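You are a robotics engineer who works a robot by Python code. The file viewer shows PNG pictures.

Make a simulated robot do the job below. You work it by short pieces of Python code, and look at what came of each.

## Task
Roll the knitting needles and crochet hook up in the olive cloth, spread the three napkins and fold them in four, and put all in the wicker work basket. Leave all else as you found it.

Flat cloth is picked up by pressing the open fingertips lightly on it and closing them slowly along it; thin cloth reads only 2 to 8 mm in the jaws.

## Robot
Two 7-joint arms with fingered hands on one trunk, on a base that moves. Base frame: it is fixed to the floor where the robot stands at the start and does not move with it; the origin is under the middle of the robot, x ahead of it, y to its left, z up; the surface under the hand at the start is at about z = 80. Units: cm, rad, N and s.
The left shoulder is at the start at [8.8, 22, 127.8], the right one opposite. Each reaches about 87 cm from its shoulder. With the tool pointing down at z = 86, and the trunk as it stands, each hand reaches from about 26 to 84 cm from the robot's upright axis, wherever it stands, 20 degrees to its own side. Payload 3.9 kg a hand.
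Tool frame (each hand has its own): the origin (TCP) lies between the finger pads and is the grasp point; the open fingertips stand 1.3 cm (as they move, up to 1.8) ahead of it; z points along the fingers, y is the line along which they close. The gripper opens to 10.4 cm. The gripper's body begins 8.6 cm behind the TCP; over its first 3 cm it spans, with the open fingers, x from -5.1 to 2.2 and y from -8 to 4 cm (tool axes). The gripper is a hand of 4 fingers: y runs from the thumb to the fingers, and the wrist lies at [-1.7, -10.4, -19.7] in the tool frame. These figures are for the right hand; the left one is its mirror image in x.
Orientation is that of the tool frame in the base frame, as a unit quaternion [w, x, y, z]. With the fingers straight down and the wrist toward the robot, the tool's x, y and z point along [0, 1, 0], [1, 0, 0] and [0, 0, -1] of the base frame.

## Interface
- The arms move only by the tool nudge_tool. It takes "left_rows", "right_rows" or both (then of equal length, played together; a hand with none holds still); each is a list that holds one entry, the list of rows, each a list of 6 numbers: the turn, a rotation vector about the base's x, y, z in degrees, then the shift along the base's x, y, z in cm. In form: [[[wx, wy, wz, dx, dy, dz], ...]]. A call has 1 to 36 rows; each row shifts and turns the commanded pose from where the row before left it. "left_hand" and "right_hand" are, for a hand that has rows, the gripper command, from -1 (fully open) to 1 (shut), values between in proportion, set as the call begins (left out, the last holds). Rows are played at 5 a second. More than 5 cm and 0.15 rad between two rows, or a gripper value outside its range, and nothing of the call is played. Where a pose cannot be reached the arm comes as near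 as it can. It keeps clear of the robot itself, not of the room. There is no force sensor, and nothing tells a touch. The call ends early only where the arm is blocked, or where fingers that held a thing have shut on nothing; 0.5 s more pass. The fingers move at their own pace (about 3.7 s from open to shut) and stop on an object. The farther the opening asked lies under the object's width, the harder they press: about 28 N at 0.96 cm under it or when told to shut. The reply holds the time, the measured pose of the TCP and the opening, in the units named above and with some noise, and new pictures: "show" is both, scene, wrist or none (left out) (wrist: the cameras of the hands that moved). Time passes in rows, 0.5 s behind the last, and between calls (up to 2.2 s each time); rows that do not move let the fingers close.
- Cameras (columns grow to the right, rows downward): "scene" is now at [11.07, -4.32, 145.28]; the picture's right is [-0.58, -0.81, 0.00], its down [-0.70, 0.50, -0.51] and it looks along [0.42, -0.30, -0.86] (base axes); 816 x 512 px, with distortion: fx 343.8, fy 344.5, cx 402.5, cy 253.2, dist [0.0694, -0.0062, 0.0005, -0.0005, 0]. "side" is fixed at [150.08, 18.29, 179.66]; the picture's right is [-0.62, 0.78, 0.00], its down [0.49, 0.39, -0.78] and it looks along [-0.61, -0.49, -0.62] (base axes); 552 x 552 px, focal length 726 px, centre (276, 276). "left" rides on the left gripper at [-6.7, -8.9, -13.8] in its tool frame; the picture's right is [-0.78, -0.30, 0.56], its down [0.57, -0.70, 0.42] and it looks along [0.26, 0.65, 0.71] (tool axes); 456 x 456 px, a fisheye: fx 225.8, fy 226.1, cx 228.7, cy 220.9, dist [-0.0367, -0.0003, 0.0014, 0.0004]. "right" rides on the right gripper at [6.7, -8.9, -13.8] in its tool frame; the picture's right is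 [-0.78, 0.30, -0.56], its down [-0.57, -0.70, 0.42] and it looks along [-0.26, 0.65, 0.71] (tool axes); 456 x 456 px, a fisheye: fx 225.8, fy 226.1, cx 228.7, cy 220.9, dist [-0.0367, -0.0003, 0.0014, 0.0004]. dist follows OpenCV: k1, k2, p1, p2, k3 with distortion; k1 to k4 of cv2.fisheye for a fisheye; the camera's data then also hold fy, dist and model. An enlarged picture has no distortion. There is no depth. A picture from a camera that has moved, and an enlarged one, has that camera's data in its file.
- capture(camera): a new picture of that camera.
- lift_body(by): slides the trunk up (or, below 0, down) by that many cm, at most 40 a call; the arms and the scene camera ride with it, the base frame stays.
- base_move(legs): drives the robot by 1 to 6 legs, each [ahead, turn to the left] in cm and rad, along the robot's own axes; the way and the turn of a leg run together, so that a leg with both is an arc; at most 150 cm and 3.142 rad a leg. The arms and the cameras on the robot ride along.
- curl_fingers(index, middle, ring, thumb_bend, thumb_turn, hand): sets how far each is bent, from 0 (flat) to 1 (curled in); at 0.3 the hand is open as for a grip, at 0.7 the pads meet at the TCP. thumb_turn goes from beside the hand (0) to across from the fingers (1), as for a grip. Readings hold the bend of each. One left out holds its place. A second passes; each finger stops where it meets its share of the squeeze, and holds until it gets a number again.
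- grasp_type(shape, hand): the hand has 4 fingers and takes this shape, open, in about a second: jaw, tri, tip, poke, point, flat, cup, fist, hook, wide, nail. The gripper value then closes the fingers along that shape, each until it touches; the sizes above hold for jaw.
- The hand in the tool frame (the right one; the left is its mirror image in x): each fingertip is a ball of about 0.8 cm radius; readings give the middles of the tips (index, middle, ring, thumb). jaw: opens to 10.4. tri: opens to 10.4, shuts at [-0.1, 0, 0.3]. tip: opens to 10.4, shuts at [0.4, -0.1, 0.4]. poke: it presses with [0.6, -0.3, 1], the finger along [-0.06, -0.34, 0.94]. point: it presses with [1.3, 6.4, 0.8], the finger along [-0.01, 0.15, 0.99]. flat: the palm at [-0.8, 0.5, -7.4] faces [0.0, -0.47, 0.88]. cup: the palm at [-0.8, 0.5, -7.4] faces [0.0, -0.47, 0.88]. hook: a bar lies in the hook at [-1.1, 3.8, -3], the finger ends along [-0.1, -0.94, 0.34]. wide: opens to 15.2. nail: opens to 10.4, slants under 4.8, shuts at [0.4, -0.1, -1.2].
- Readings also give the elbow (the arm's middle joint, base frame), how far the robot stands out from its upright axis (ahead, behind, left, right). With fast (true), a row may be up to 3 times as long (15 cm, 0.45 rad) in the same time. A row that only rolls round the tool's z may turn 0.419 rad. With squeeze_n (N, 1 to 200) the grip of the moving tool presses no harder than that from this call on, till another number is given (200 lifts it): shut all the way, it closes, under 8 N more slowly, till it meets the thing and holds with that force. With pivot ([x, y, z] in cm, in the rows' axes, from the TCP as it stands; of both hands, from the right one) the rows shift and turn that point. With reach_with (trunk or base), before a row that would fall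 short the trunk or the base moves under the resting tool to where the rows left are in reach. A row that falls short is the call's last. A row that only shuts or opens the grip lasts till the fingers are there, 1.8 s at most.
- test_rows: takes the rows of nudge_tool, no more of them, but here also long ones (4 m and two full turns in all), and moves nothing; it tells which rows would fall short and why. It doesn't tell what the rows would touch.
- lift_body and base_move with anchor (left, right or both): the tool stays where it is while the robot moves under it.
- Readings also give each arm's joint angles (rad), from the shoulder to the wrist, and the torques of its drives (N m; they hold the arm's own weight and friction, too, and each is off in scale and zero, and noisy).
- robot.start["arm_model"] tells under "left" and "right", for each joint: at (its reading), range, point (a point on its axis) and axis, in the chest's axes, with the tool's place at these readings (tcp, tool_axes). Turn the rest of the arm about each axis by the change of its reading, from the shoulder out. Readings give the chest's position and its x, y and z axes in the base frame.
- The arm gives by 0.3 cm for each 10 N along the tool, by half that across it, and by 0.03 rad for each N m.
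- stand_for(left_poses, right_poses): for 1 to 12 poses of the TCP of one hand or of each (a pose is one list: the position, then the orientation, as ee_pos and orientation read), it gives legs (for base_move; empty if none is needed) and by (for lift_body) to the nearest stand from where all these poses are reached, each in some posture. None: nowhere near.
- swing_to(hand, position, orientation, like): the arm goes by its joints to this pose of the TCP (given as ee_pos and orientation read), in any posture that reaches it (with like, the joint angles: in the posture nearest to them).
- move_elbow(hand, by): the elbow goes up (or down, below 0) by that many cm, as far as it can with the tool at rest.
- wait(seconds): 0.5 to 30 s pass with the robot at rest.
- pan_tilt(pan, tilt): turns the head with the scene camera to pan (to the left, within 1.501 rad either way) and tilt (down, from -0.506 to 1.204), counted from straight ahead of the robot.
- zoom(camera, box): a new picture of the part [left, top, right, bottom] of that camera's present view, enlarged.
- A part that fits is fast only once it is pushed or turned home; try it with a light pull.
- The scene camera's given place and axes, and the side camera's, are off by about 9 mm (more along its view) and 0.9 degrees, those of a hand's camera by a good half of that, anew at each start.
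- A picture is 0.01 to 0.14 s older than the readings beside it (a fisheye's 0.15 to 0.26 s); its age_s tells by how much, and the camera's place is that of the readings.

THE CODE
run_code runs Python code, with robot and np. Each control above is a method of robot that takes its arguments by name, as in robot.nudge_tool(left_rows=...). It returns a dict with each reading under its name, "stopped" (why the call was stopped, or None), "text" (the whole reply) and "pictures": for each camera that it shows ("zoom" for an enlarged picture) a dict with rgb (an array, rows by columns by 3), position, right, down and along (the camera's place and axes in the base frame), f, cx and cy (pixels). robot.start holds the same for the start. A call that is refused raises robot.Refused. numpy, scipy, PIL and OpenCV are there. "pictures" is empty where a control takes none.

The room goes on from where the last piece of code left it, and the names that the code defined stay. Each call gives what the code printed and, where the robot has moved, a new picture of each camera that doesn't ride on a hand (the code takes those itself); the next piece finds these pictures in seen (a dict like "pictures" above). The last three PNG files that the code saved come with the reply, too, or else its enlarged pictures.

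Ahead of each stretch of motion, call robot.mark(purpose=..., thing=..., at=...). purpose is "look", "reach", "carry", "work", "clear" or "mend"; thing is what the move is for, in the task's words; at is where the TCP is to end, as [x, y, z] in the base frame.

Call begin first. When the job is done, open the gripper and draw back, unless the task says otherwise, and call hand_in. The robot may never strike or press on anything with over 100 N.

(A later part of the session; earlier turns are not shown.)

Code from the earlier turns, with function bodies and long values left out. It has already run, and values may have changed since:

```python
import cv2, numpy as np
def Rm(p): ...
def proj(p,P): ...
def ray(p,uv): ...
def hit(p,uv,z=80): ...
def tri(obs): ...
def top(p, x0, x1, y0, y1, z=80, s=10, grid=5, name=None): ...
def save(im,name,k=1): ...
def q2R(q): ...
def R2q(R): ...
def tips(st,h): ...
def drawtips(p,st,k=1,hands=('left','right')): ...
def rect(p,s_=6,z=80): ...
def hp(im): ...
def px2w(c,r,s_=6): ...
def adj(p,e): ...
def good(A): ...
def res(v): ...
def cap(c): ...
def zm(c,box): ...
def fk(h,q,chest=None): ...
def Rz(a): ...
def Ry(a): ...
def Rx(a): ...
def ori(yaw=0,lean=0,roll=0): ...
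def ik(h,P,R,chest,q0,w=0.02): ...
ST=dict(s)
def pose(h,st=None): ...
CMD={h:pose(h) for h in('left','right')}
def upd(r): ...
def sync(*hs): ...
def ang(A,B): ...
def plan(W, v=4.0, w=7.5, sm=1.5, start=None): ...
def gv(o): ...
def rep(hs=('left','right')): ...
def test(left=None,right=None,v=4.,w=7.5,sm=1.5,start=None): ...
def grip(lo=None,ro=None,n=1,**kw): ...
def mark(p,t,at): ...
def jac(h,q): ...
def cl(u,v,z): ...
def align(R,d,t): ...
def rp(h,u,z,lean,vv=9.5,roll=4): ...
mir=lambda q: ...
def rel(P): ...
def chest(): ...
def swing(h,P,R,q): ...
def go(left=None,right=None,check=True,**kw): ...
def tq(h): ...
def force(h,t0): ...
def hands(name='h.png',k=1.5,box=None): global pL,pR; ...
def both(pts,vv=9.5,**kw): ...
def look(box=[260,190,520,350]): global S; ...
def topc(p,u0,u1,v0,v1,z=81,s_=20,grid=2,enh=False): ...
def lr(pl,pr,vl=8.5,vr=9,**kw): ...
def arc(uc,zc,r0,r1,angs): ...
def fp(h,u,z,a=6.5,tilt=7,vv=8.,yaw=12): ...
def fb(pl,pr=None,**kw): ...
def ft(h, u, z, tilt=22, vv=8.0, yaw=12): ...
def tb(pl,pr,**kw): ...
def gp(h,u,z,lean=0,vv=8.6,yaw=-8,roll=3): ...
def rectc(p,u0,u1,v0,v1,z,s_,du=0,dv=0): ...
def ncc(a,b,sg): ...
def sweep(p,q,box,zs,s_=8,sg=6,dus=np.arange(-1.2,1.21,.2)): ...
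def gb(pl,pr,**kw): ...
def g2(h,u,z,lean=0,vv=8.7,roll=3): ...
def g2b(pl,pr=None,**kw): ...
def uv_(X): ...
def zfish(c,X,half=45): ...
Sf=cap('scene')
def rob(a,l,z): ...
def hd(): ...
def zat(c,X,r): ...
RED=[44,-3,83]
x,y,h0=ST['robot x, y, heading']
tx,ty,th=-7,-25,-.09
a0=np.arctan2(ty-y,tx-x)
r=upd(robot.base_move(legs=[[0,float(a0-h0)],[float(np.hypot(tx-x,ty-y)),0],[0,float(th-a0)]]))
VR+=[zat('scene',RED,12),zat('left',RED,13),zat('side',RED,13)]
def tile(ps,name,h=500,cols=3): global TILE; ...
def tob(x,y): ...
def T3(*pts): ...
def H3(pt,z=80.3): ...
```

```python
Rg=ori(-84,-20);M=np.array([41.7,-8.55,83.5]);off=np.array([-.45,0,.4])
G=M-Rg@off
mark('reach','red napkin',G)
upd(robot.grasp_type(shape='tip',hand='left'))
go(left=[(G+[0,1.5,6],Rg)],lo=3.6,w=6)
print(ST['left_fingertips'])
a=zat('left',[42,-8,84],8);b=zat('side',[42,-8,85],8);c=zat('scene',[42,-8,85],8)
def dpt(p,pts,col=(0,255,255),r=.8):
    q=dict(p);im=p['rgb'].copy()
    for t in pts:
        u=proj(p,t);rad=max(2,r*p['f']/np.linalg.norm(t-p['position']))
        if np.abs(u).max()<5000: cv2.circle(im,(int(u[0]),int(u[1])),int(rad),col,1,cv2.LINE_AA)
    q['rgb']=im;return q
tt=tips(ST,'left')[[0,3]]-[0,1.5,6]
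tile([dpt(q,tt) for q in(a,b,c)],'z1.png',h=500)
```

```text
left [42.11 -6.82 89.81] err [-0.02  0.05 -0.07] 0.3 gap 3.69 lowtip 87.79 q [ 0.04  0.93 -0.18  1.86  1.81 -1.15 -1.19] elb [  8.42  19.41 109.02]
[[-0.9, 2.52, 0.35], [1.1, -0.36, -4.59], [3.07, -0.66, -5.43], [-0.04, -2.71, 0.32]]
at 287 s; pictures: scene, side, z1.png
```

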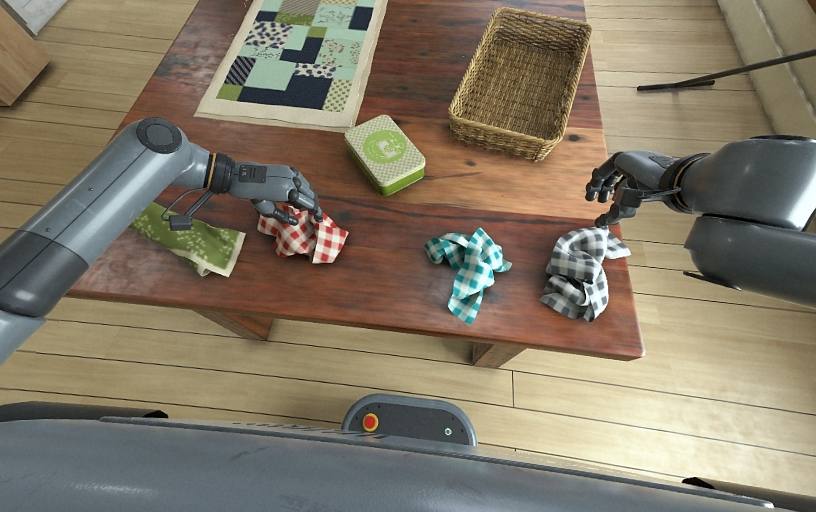

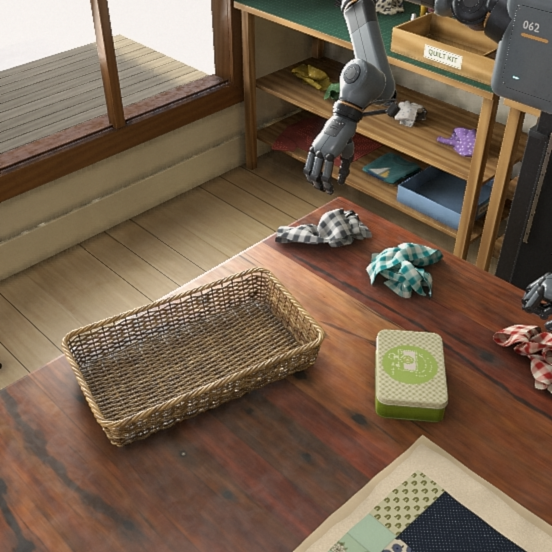

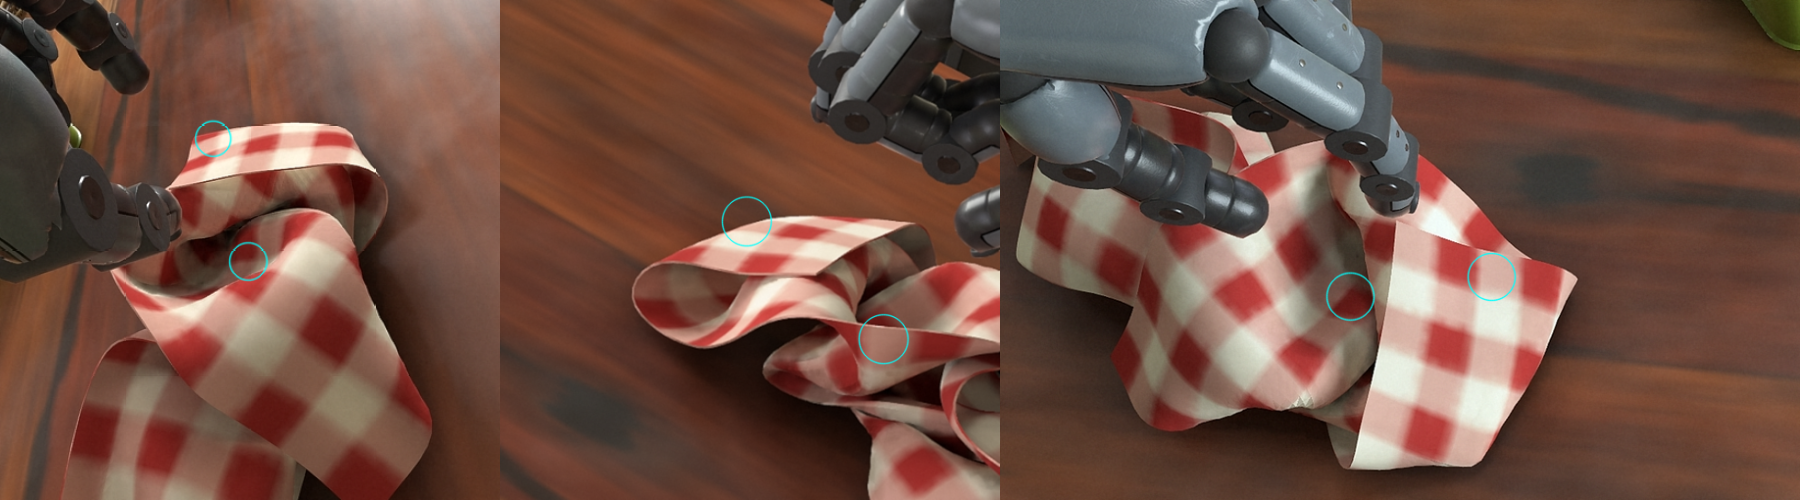

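```python
rep()
print(G, Rg)
```

```text
left [42.11 -6.82 89.81] err [-0.02  0.05 -0.07] 0.3 gap 3.69 lowtip 87.79 q [ 0.04  0.93 -0.18  1.86  1.81 -1.15 -1.19] elb [  8.42  19.41 109.02]
right [ 37.9  -56.03  97.2 ] err [-0.03 -0.01  0.  ] 0.2 gap 2.94 lowtip 95.91 q [ 0.48  1.7  -1.02  2.39  0.53 -0.77  1.4 ] elb [  0.39 -76.1  129.69]
[42.13 -8.37 83.88] [[ 0.99  0.1   0.04]
 [ 0.1  -0.93 -0.34]
 [ 0.    0.34 -0.94]]
at 287 s; pictures: none, as the robot has not moved
```

```python
ps=cap('scene');pd=cap('side');pL=cap('left')
save(ps['rgb'],'a.png',1.6)
zs=zat('side',[43,-25,81],42);save(zs['rgb'],'b.png',1.6)
tile([dpt(zat('scene',[43,-5,82],14),[G]),dpt(zat('side',[43,-5,82],14),[G]),dpt(zat('left',[43,-5,82],12),[G])],'c.png',h=560)
```

```text
at 287 s; pictures: a.png, b.png
```

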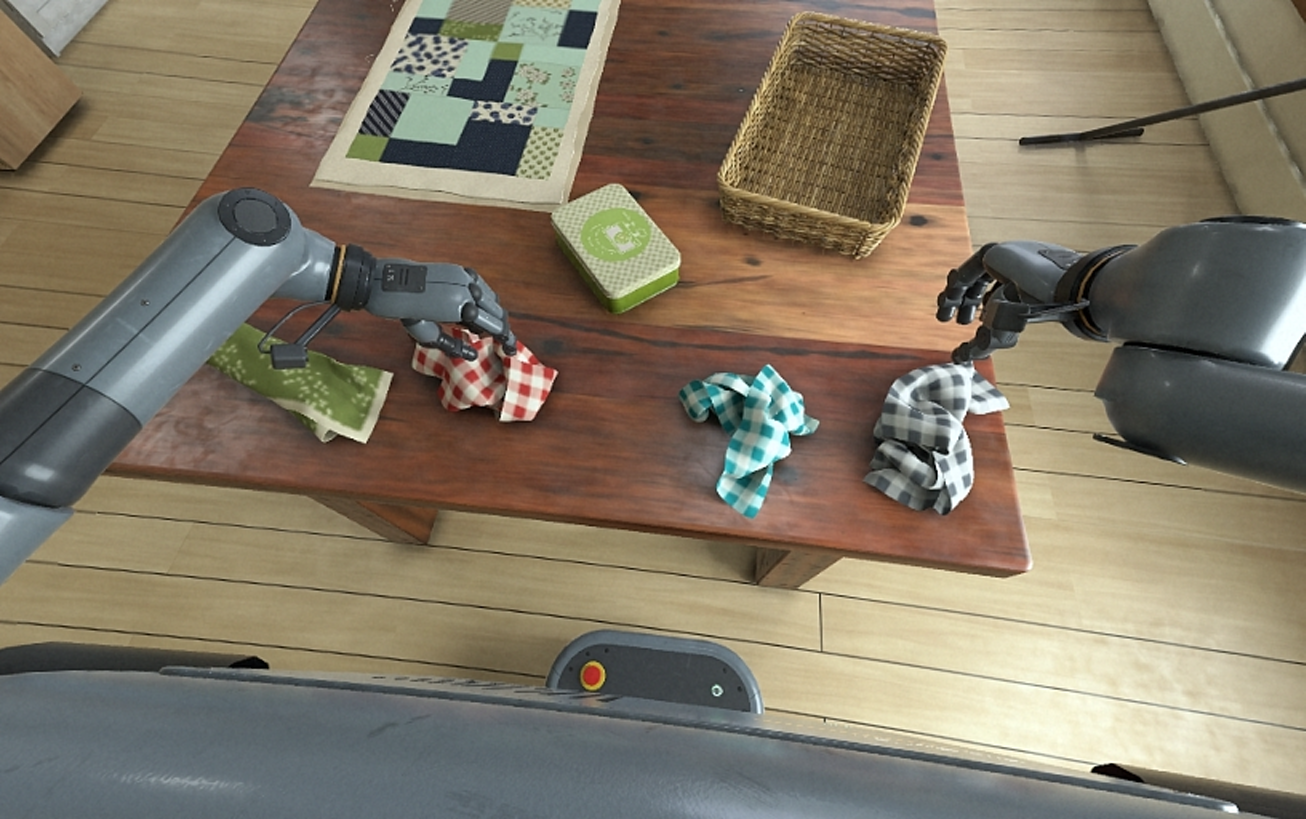

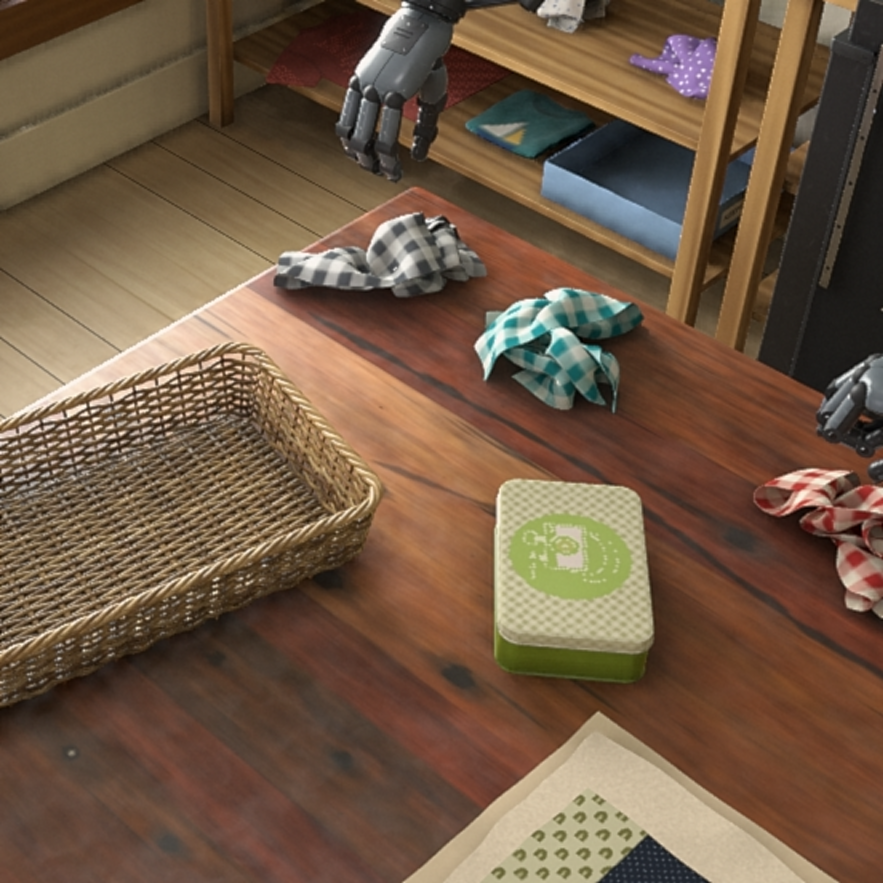

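View c.png

```text
The path c.png is not an absolute path, it should start with `/`. Maybe you meant /c.png?
```

```python
import os;print(os.getcwd())
tl=np.array(ST['left_fingertips']);print(tl)
pt=G+tl@Rg.T;print(pt)
tile([dpt(zat('scene',[43,-5,82],12),pt[[0,3]]),dpt(zat('side',[43,-5,82],12),pt[[0,3]]),dpt(zat('left',[43,-5,82],10),pt[[0,3]])],'c.png',h=560,cols=2)
```

```text
/workdir/runs/start0
[[-0.9   2.52  0.35]
 [ 1.1  -0.36 -4.59]
 [ 3.07 -0.66 -5.43]
 [-0.04 -2.71  0.32]]
[[ 41.5  -10.94  84.41]
 [ 43.03  -6.35  88.07]
 [ 44.93  -5.58  88.75]
 [ 41.84  -5.95  82.65]]
at 287 s; pictures: c.png
```

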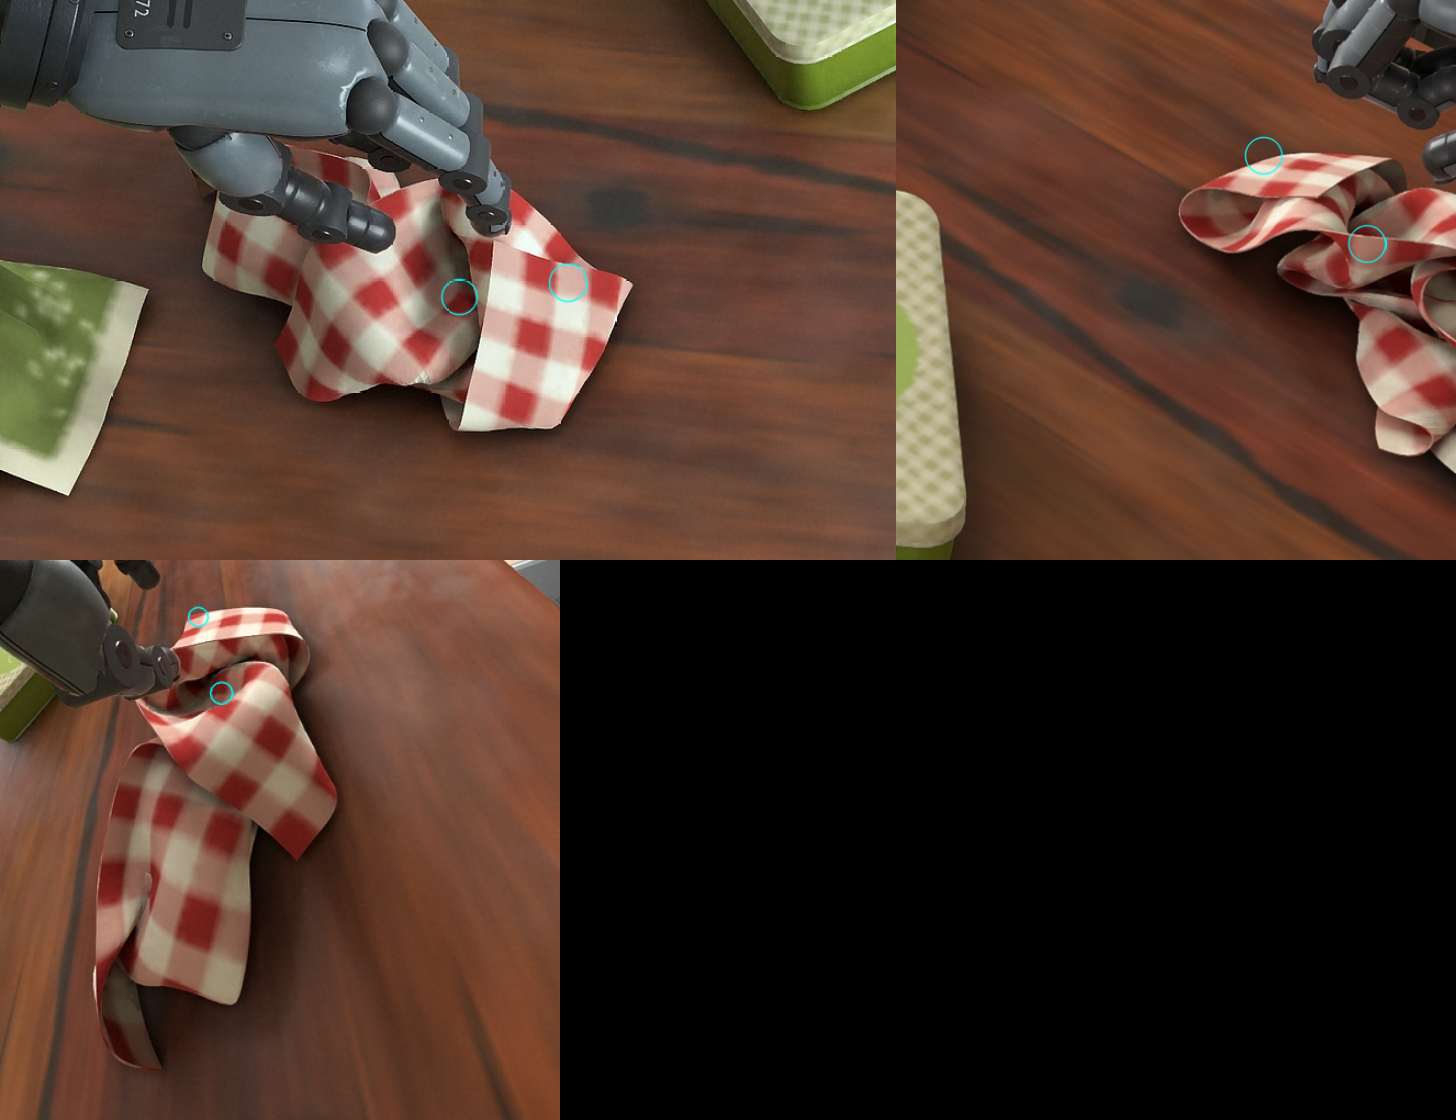

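```python
G=G+np.array([-0.3,0,0])
mark('reach','red napkin',G)
go(left=[(G+[0,0.8,2.5],Rg),(G,Rg)],v=[2.5,1.5])
tile([zat('scene',[43,-7,83],9),zat('side',[43,-7,83],9),zat('left',[43,-7,83],7)],'c.png',h=500,cols=2)
```

```text
left [41.86 -8.29 83.82] err [ 0.03  0.08 -0.06] 0.1 gap 3.69 lowtip 81.79 q [ 0.06  0.83 -0.28  1.74  1.74 -1.11 -1.28] elb [  8.59  17.29 106.81]
at 288 s; pictures: scene, side, c.png
```

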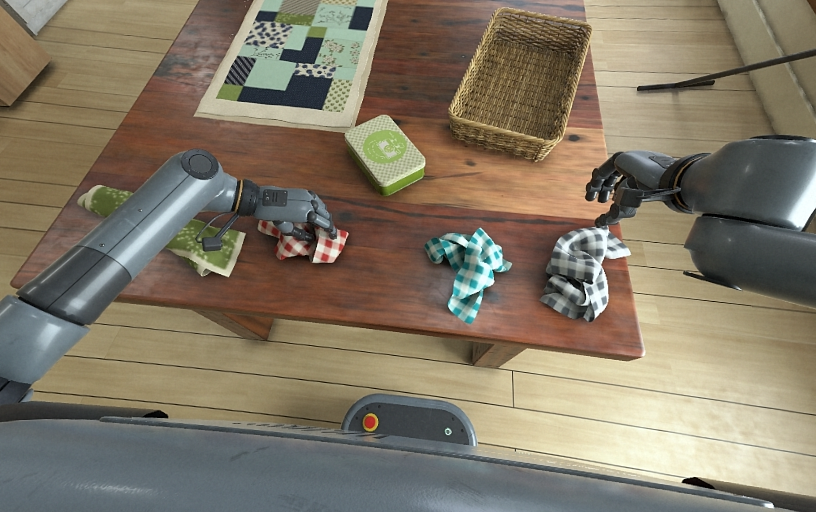

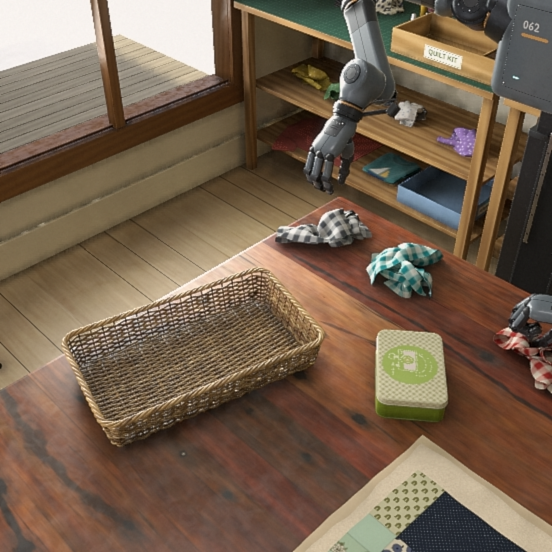

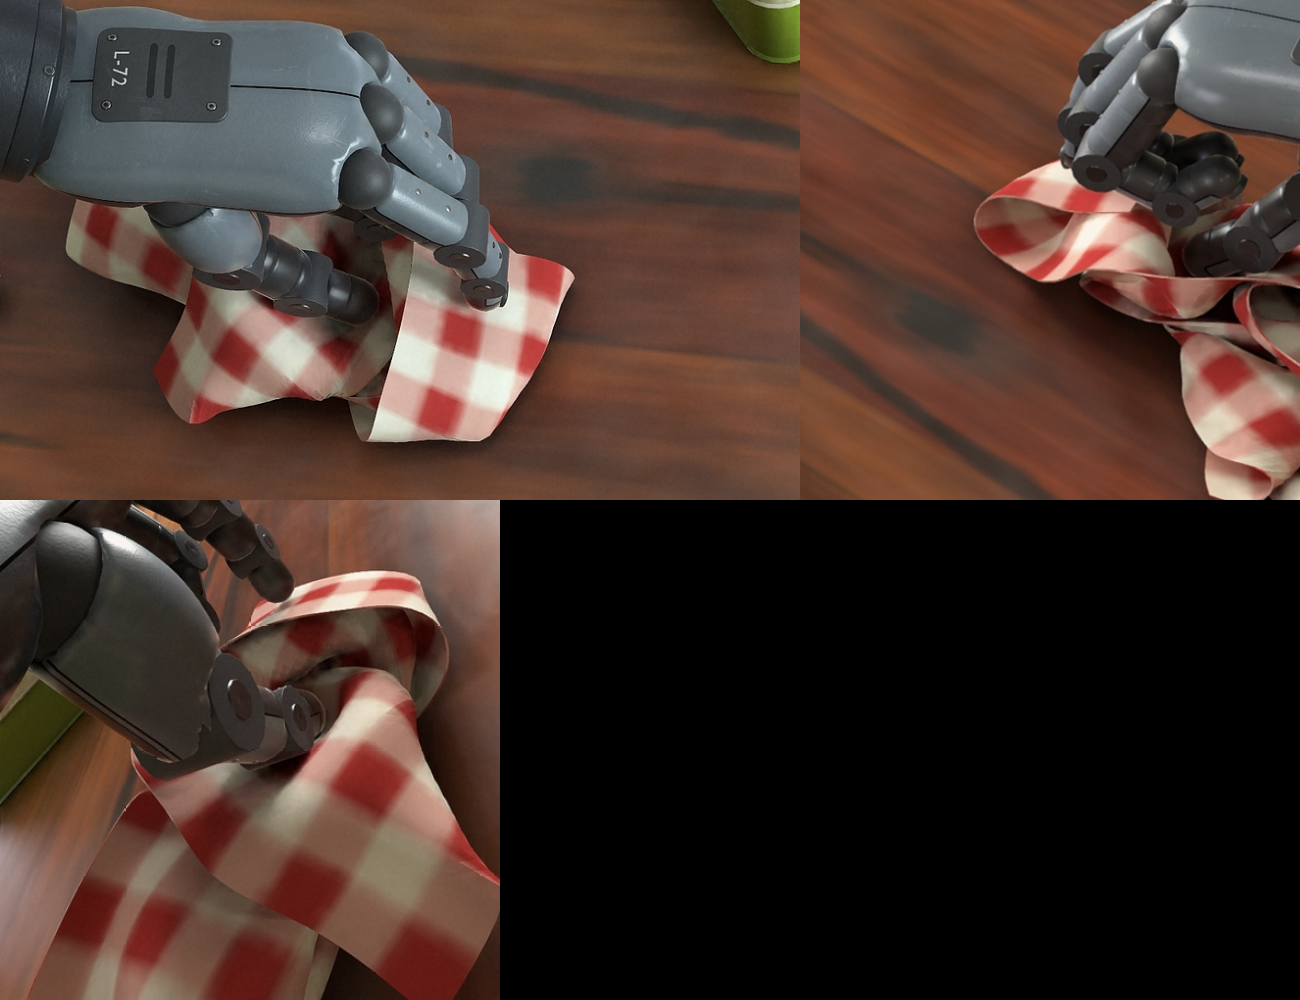

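```python
mark('reach','red napkin',G+[0,-0.8,0.7])
go(left=[(G+[0,-0.8,0.7],Rg)],v=0.25,lo=0,squeeze_n=15,post=4)
print(np.array(ST['left_fingertips']))
tile([zat('scene',[43,-7,83],9),zat('side',[43,-7,83],9),zat('left',[43,-7,83],7)],'c.png',h=500,cols=2)
```

```text
left [41.88 -9.08 84.51] err [ 0.05  0.09 -0.07] 0.1 gap 0.0 lowtip 83.4 q [ 0.06  0.83 -0.28  1.77  1.73 -1.1  -1.25] elb [  8.69  17.29 106.79]
[[-0.67 -0.05  0.31]
 [ 1.08 -0.23 -5.73]
 [ 3.03 -0.5  -6.46]
 [ 0.73 -0.52  0.13]]
at 292 s; pictures: scene, side, c.png
```

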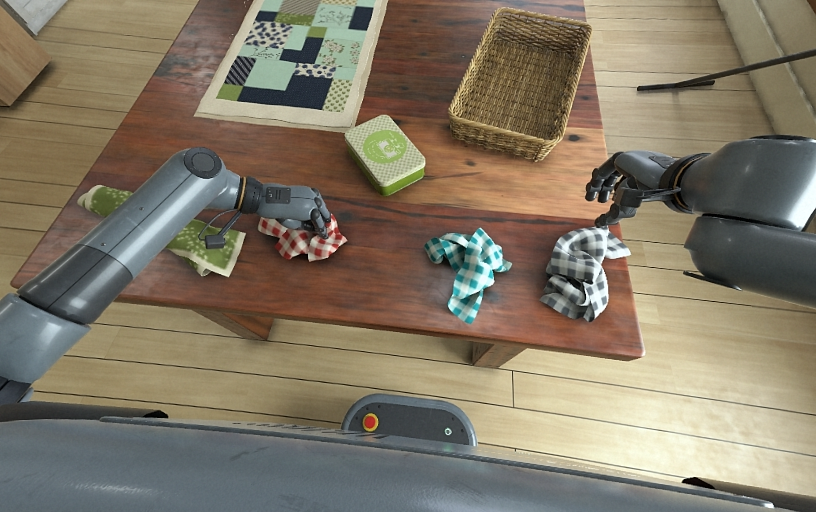

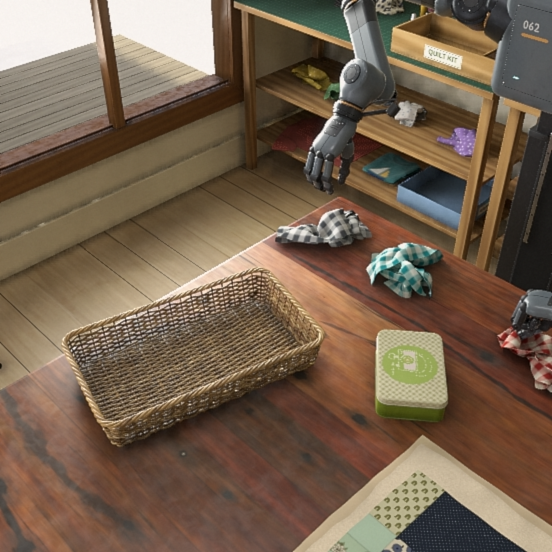

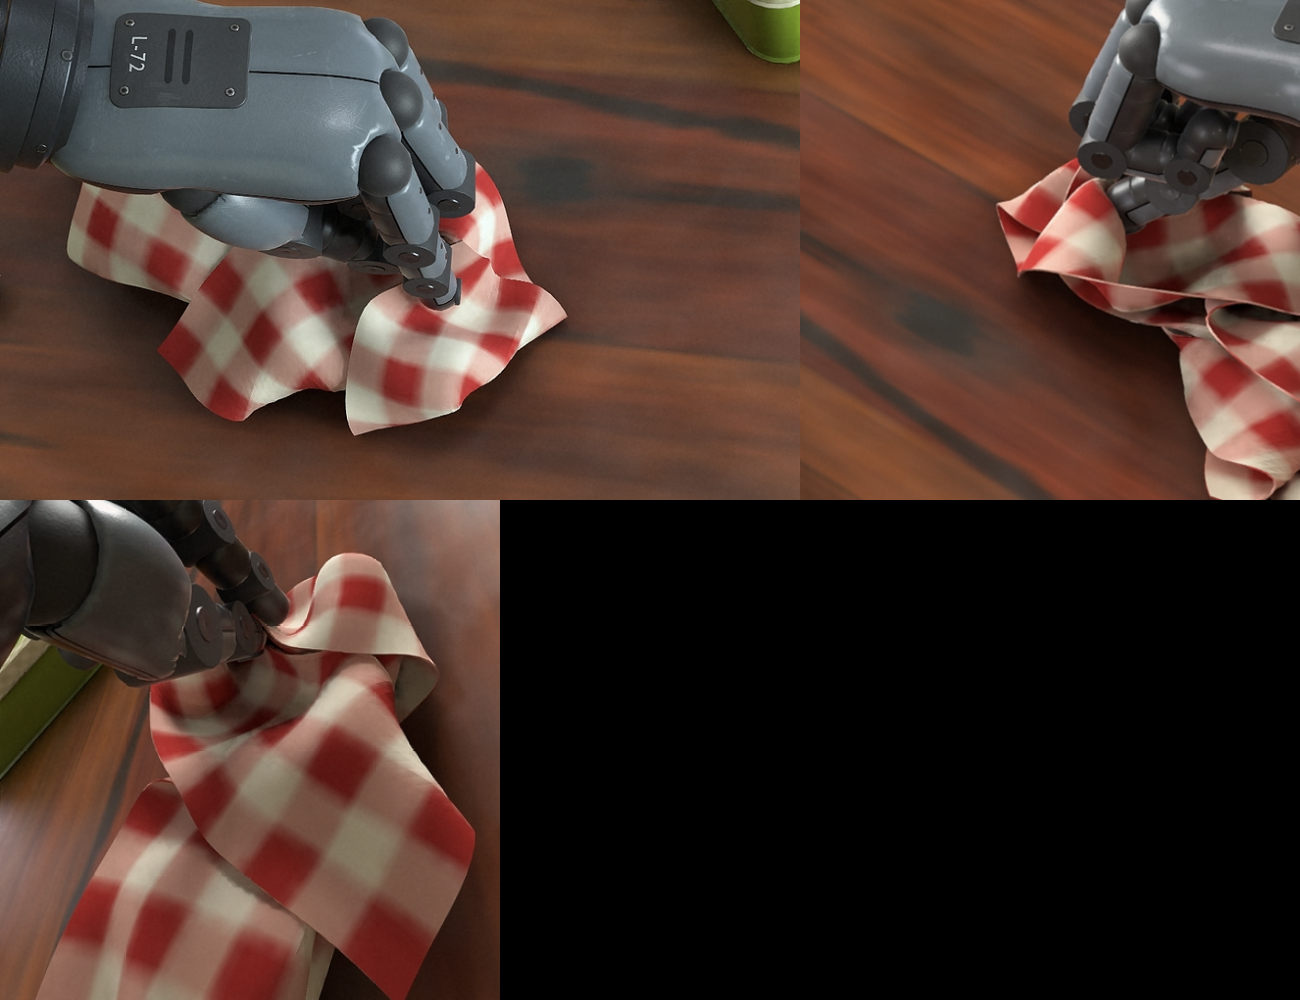

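```python
P=CMD['left'][0]
mark('work','red napkin',P+[0,-1,7])
go(left=[(P+[0,-1,7],Rg)],v=2)
print(np.array(ST['left_fingertips']))
tile([zat('scene',[43,-7,86],12),zat('side',[43,-7,86],12),zat('left',[43,-9,88],9)],'c.png',h=500,cols=2)
```

```text
left [ 41.84 -10.08  91.53] err [ 0.01  0.09 -0.05] 0.1 gap 0.0 lowtip 90.42 q [ 0.06  0.91 -0.21  1.94  1.74 -1.12 -1.07] elb [  8.89  18.91 108.7 ]
[[-0.67 -0.05  0.31]
 [ 1.08 -0.23 -5.73]
 [ 3.03 -0.5  -6.46]
 [ 0.73 -0.52  0.13]]
at 294 s; pictures: scene, side, c.png
```

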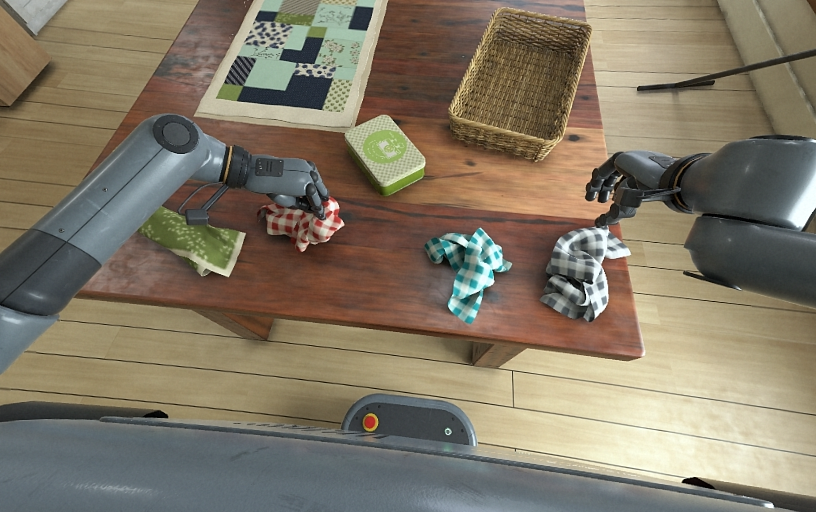

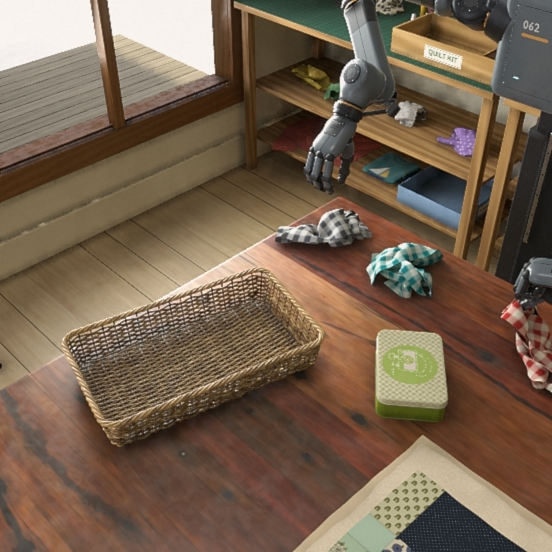

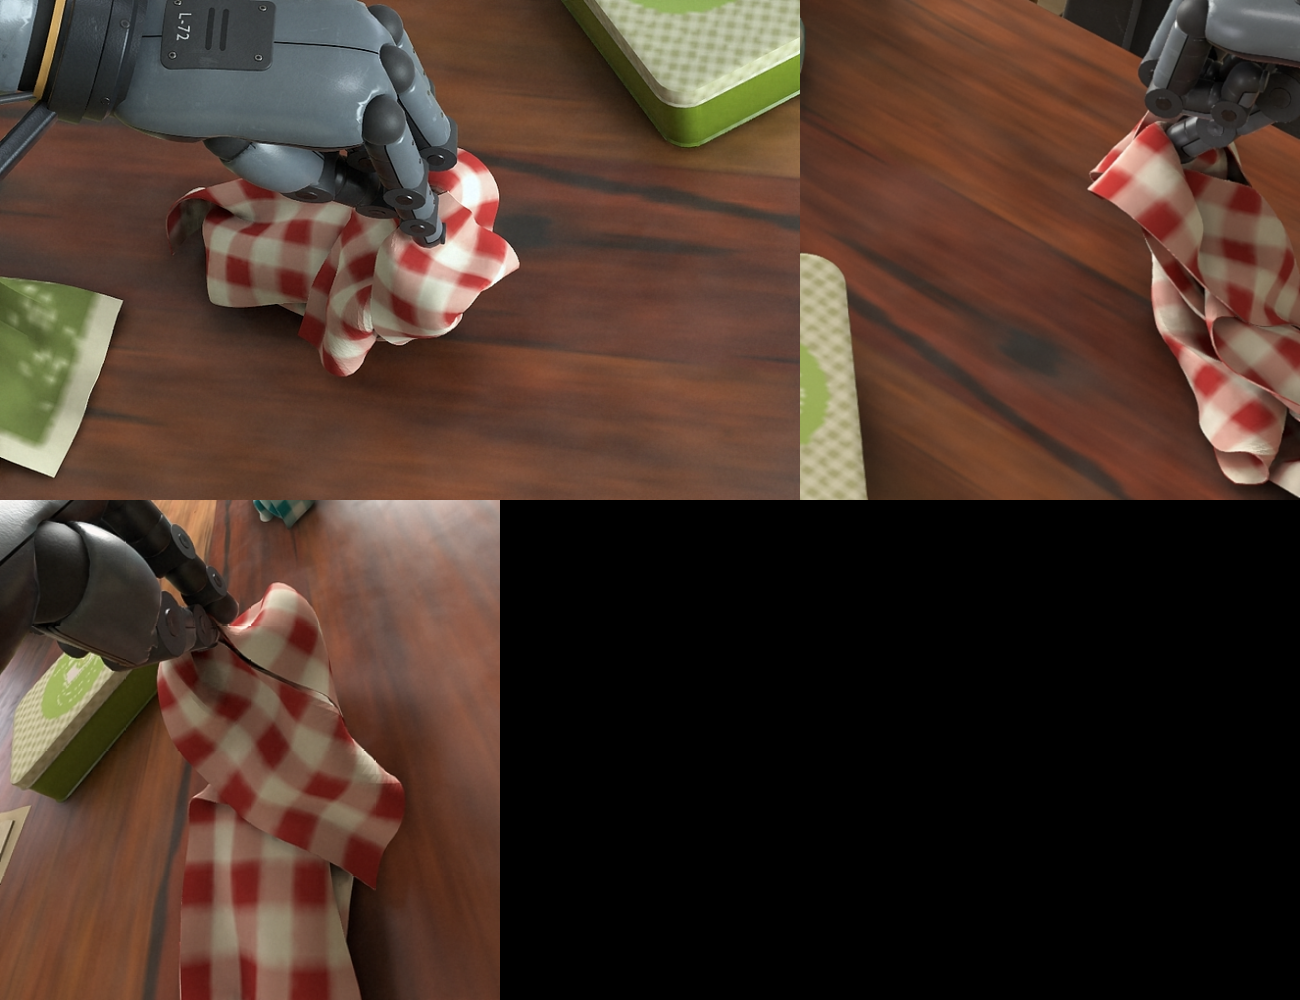

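```python
P1=np.array([44,-16,116.]);R1=ori(-70,-45)
test(left=[(np.array([42.5,-12,103]),ori(-78,-32)),(P1,R1)])
q=ik('left',P1,R1,chest(),ST['left_joint angles']);print(q)
```

```text
8 every row is in reach
left fingertips at the last pose, as now bent (base frame): [[43.4, -16.3, 115.7], [43.6, -11.6, 119.9], [45.1, -10.2, 120.2], [44.6, -15.5, 115.5]]
(array([ 0.07,  0.86,  0.12,  2.29,  1.82, -0.89, -0.6 ]), np.float64(2.3216688413860882e-05))
at 294 s; pictures: scene, side
```

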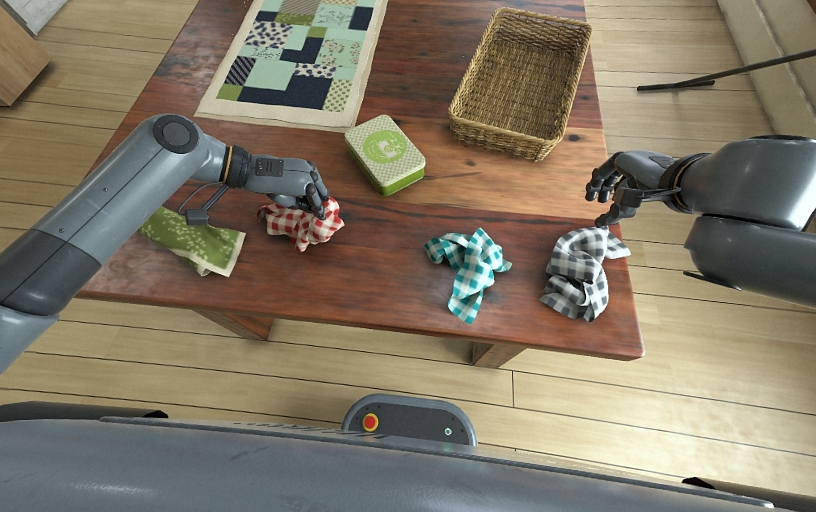

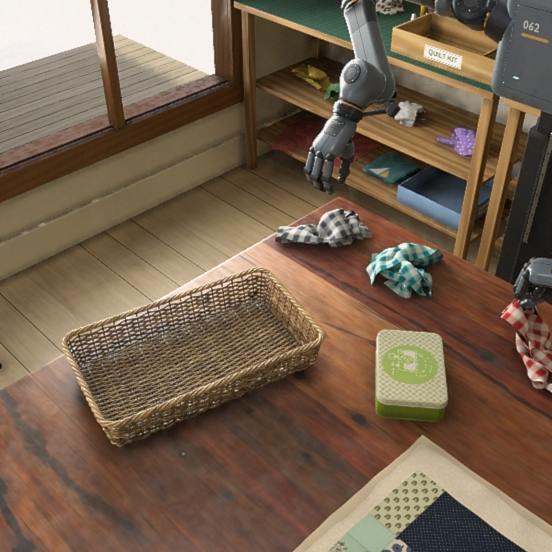

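```python
pd=cap('side')
P1=np.array([45,-22,116.]);R1=ori(-70,-45)
print(proj(pd,P1),proj(pd,P1-[0,0,30]))
mark('work','red napkin',P1)
go(left=[(np.array([42.5,-12,103]),ori(-78,-32)),(P1,R1)],v=3.5,post=3)
def hang(P,r=20,name='c.png'):
    global Z
    c=np.array(P)-[0,0,r*.75]
    Z=[zat('scene',c,r*.9),zat('side',c,r),cap('left'),cap('right')]
    tile(Z,name,h=600,cols=2)
hang(P1)
```

```text
[478.42 172.44] [452.22 305.43]
left [ 44.99 -21.94 115.99] err [-0.01  0.06 -0.01] 0.2 gap 0.0 lowtip 114.7 q [ 0.22  0.89 -0.11  2.29  1.65 -0.73 -0.46] elb [ 12.9   18.   109.42]
at 299 s; pictures: scene, side, c.png
```

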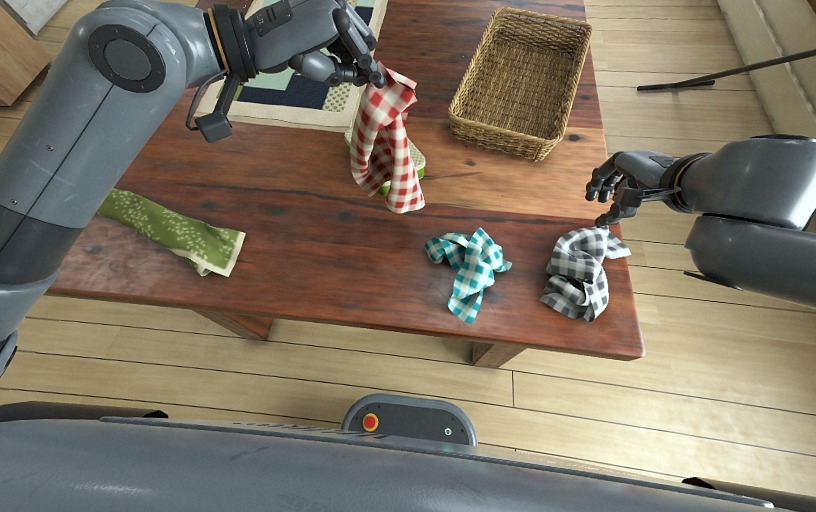

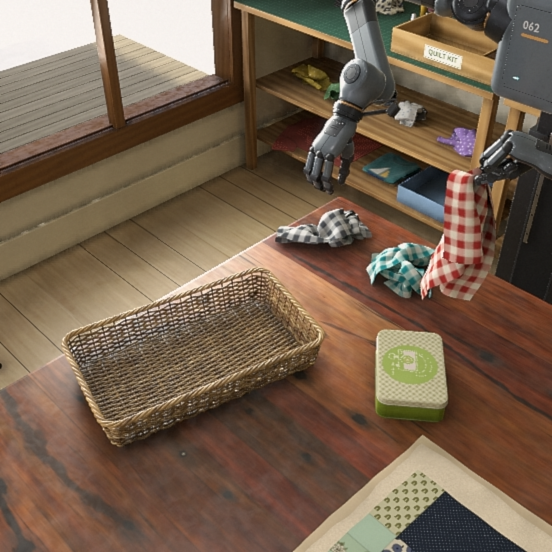

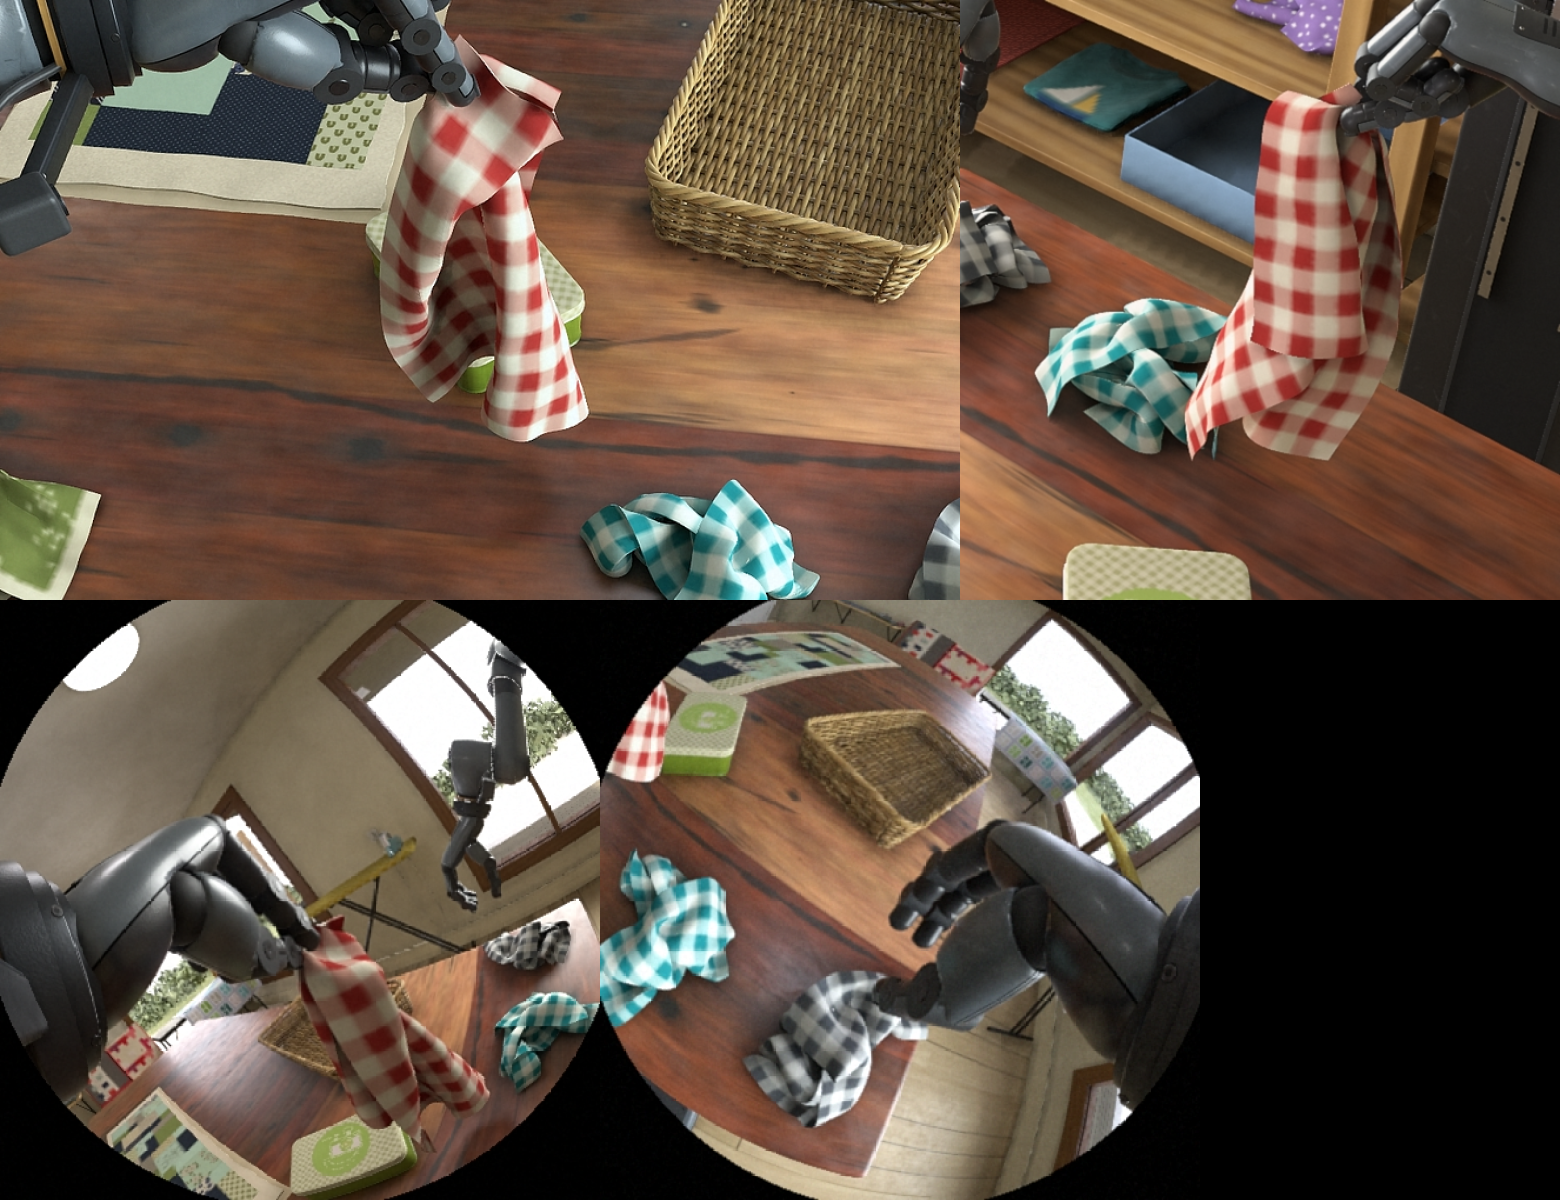

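```python
Z=[zat('scene',[45,-24,111],8),zat('side',[45,-23,110],9),zat('scene',[45,-25,94],9),zat('side',[45,-25,95],10)]
tile(Z,'c.png',h=600,cols=2)
Z2=[zat('left',[45,-23,110],10),zat('left',[45,-25,95],12),zm('right',[0,40,120,160])]
T_=TILE
tile(Z2,'d.png',h=600,cols=3);TILE2=TILE;TILE=T_
```

```text
at 299 s; pictures: c.png, d.png
```

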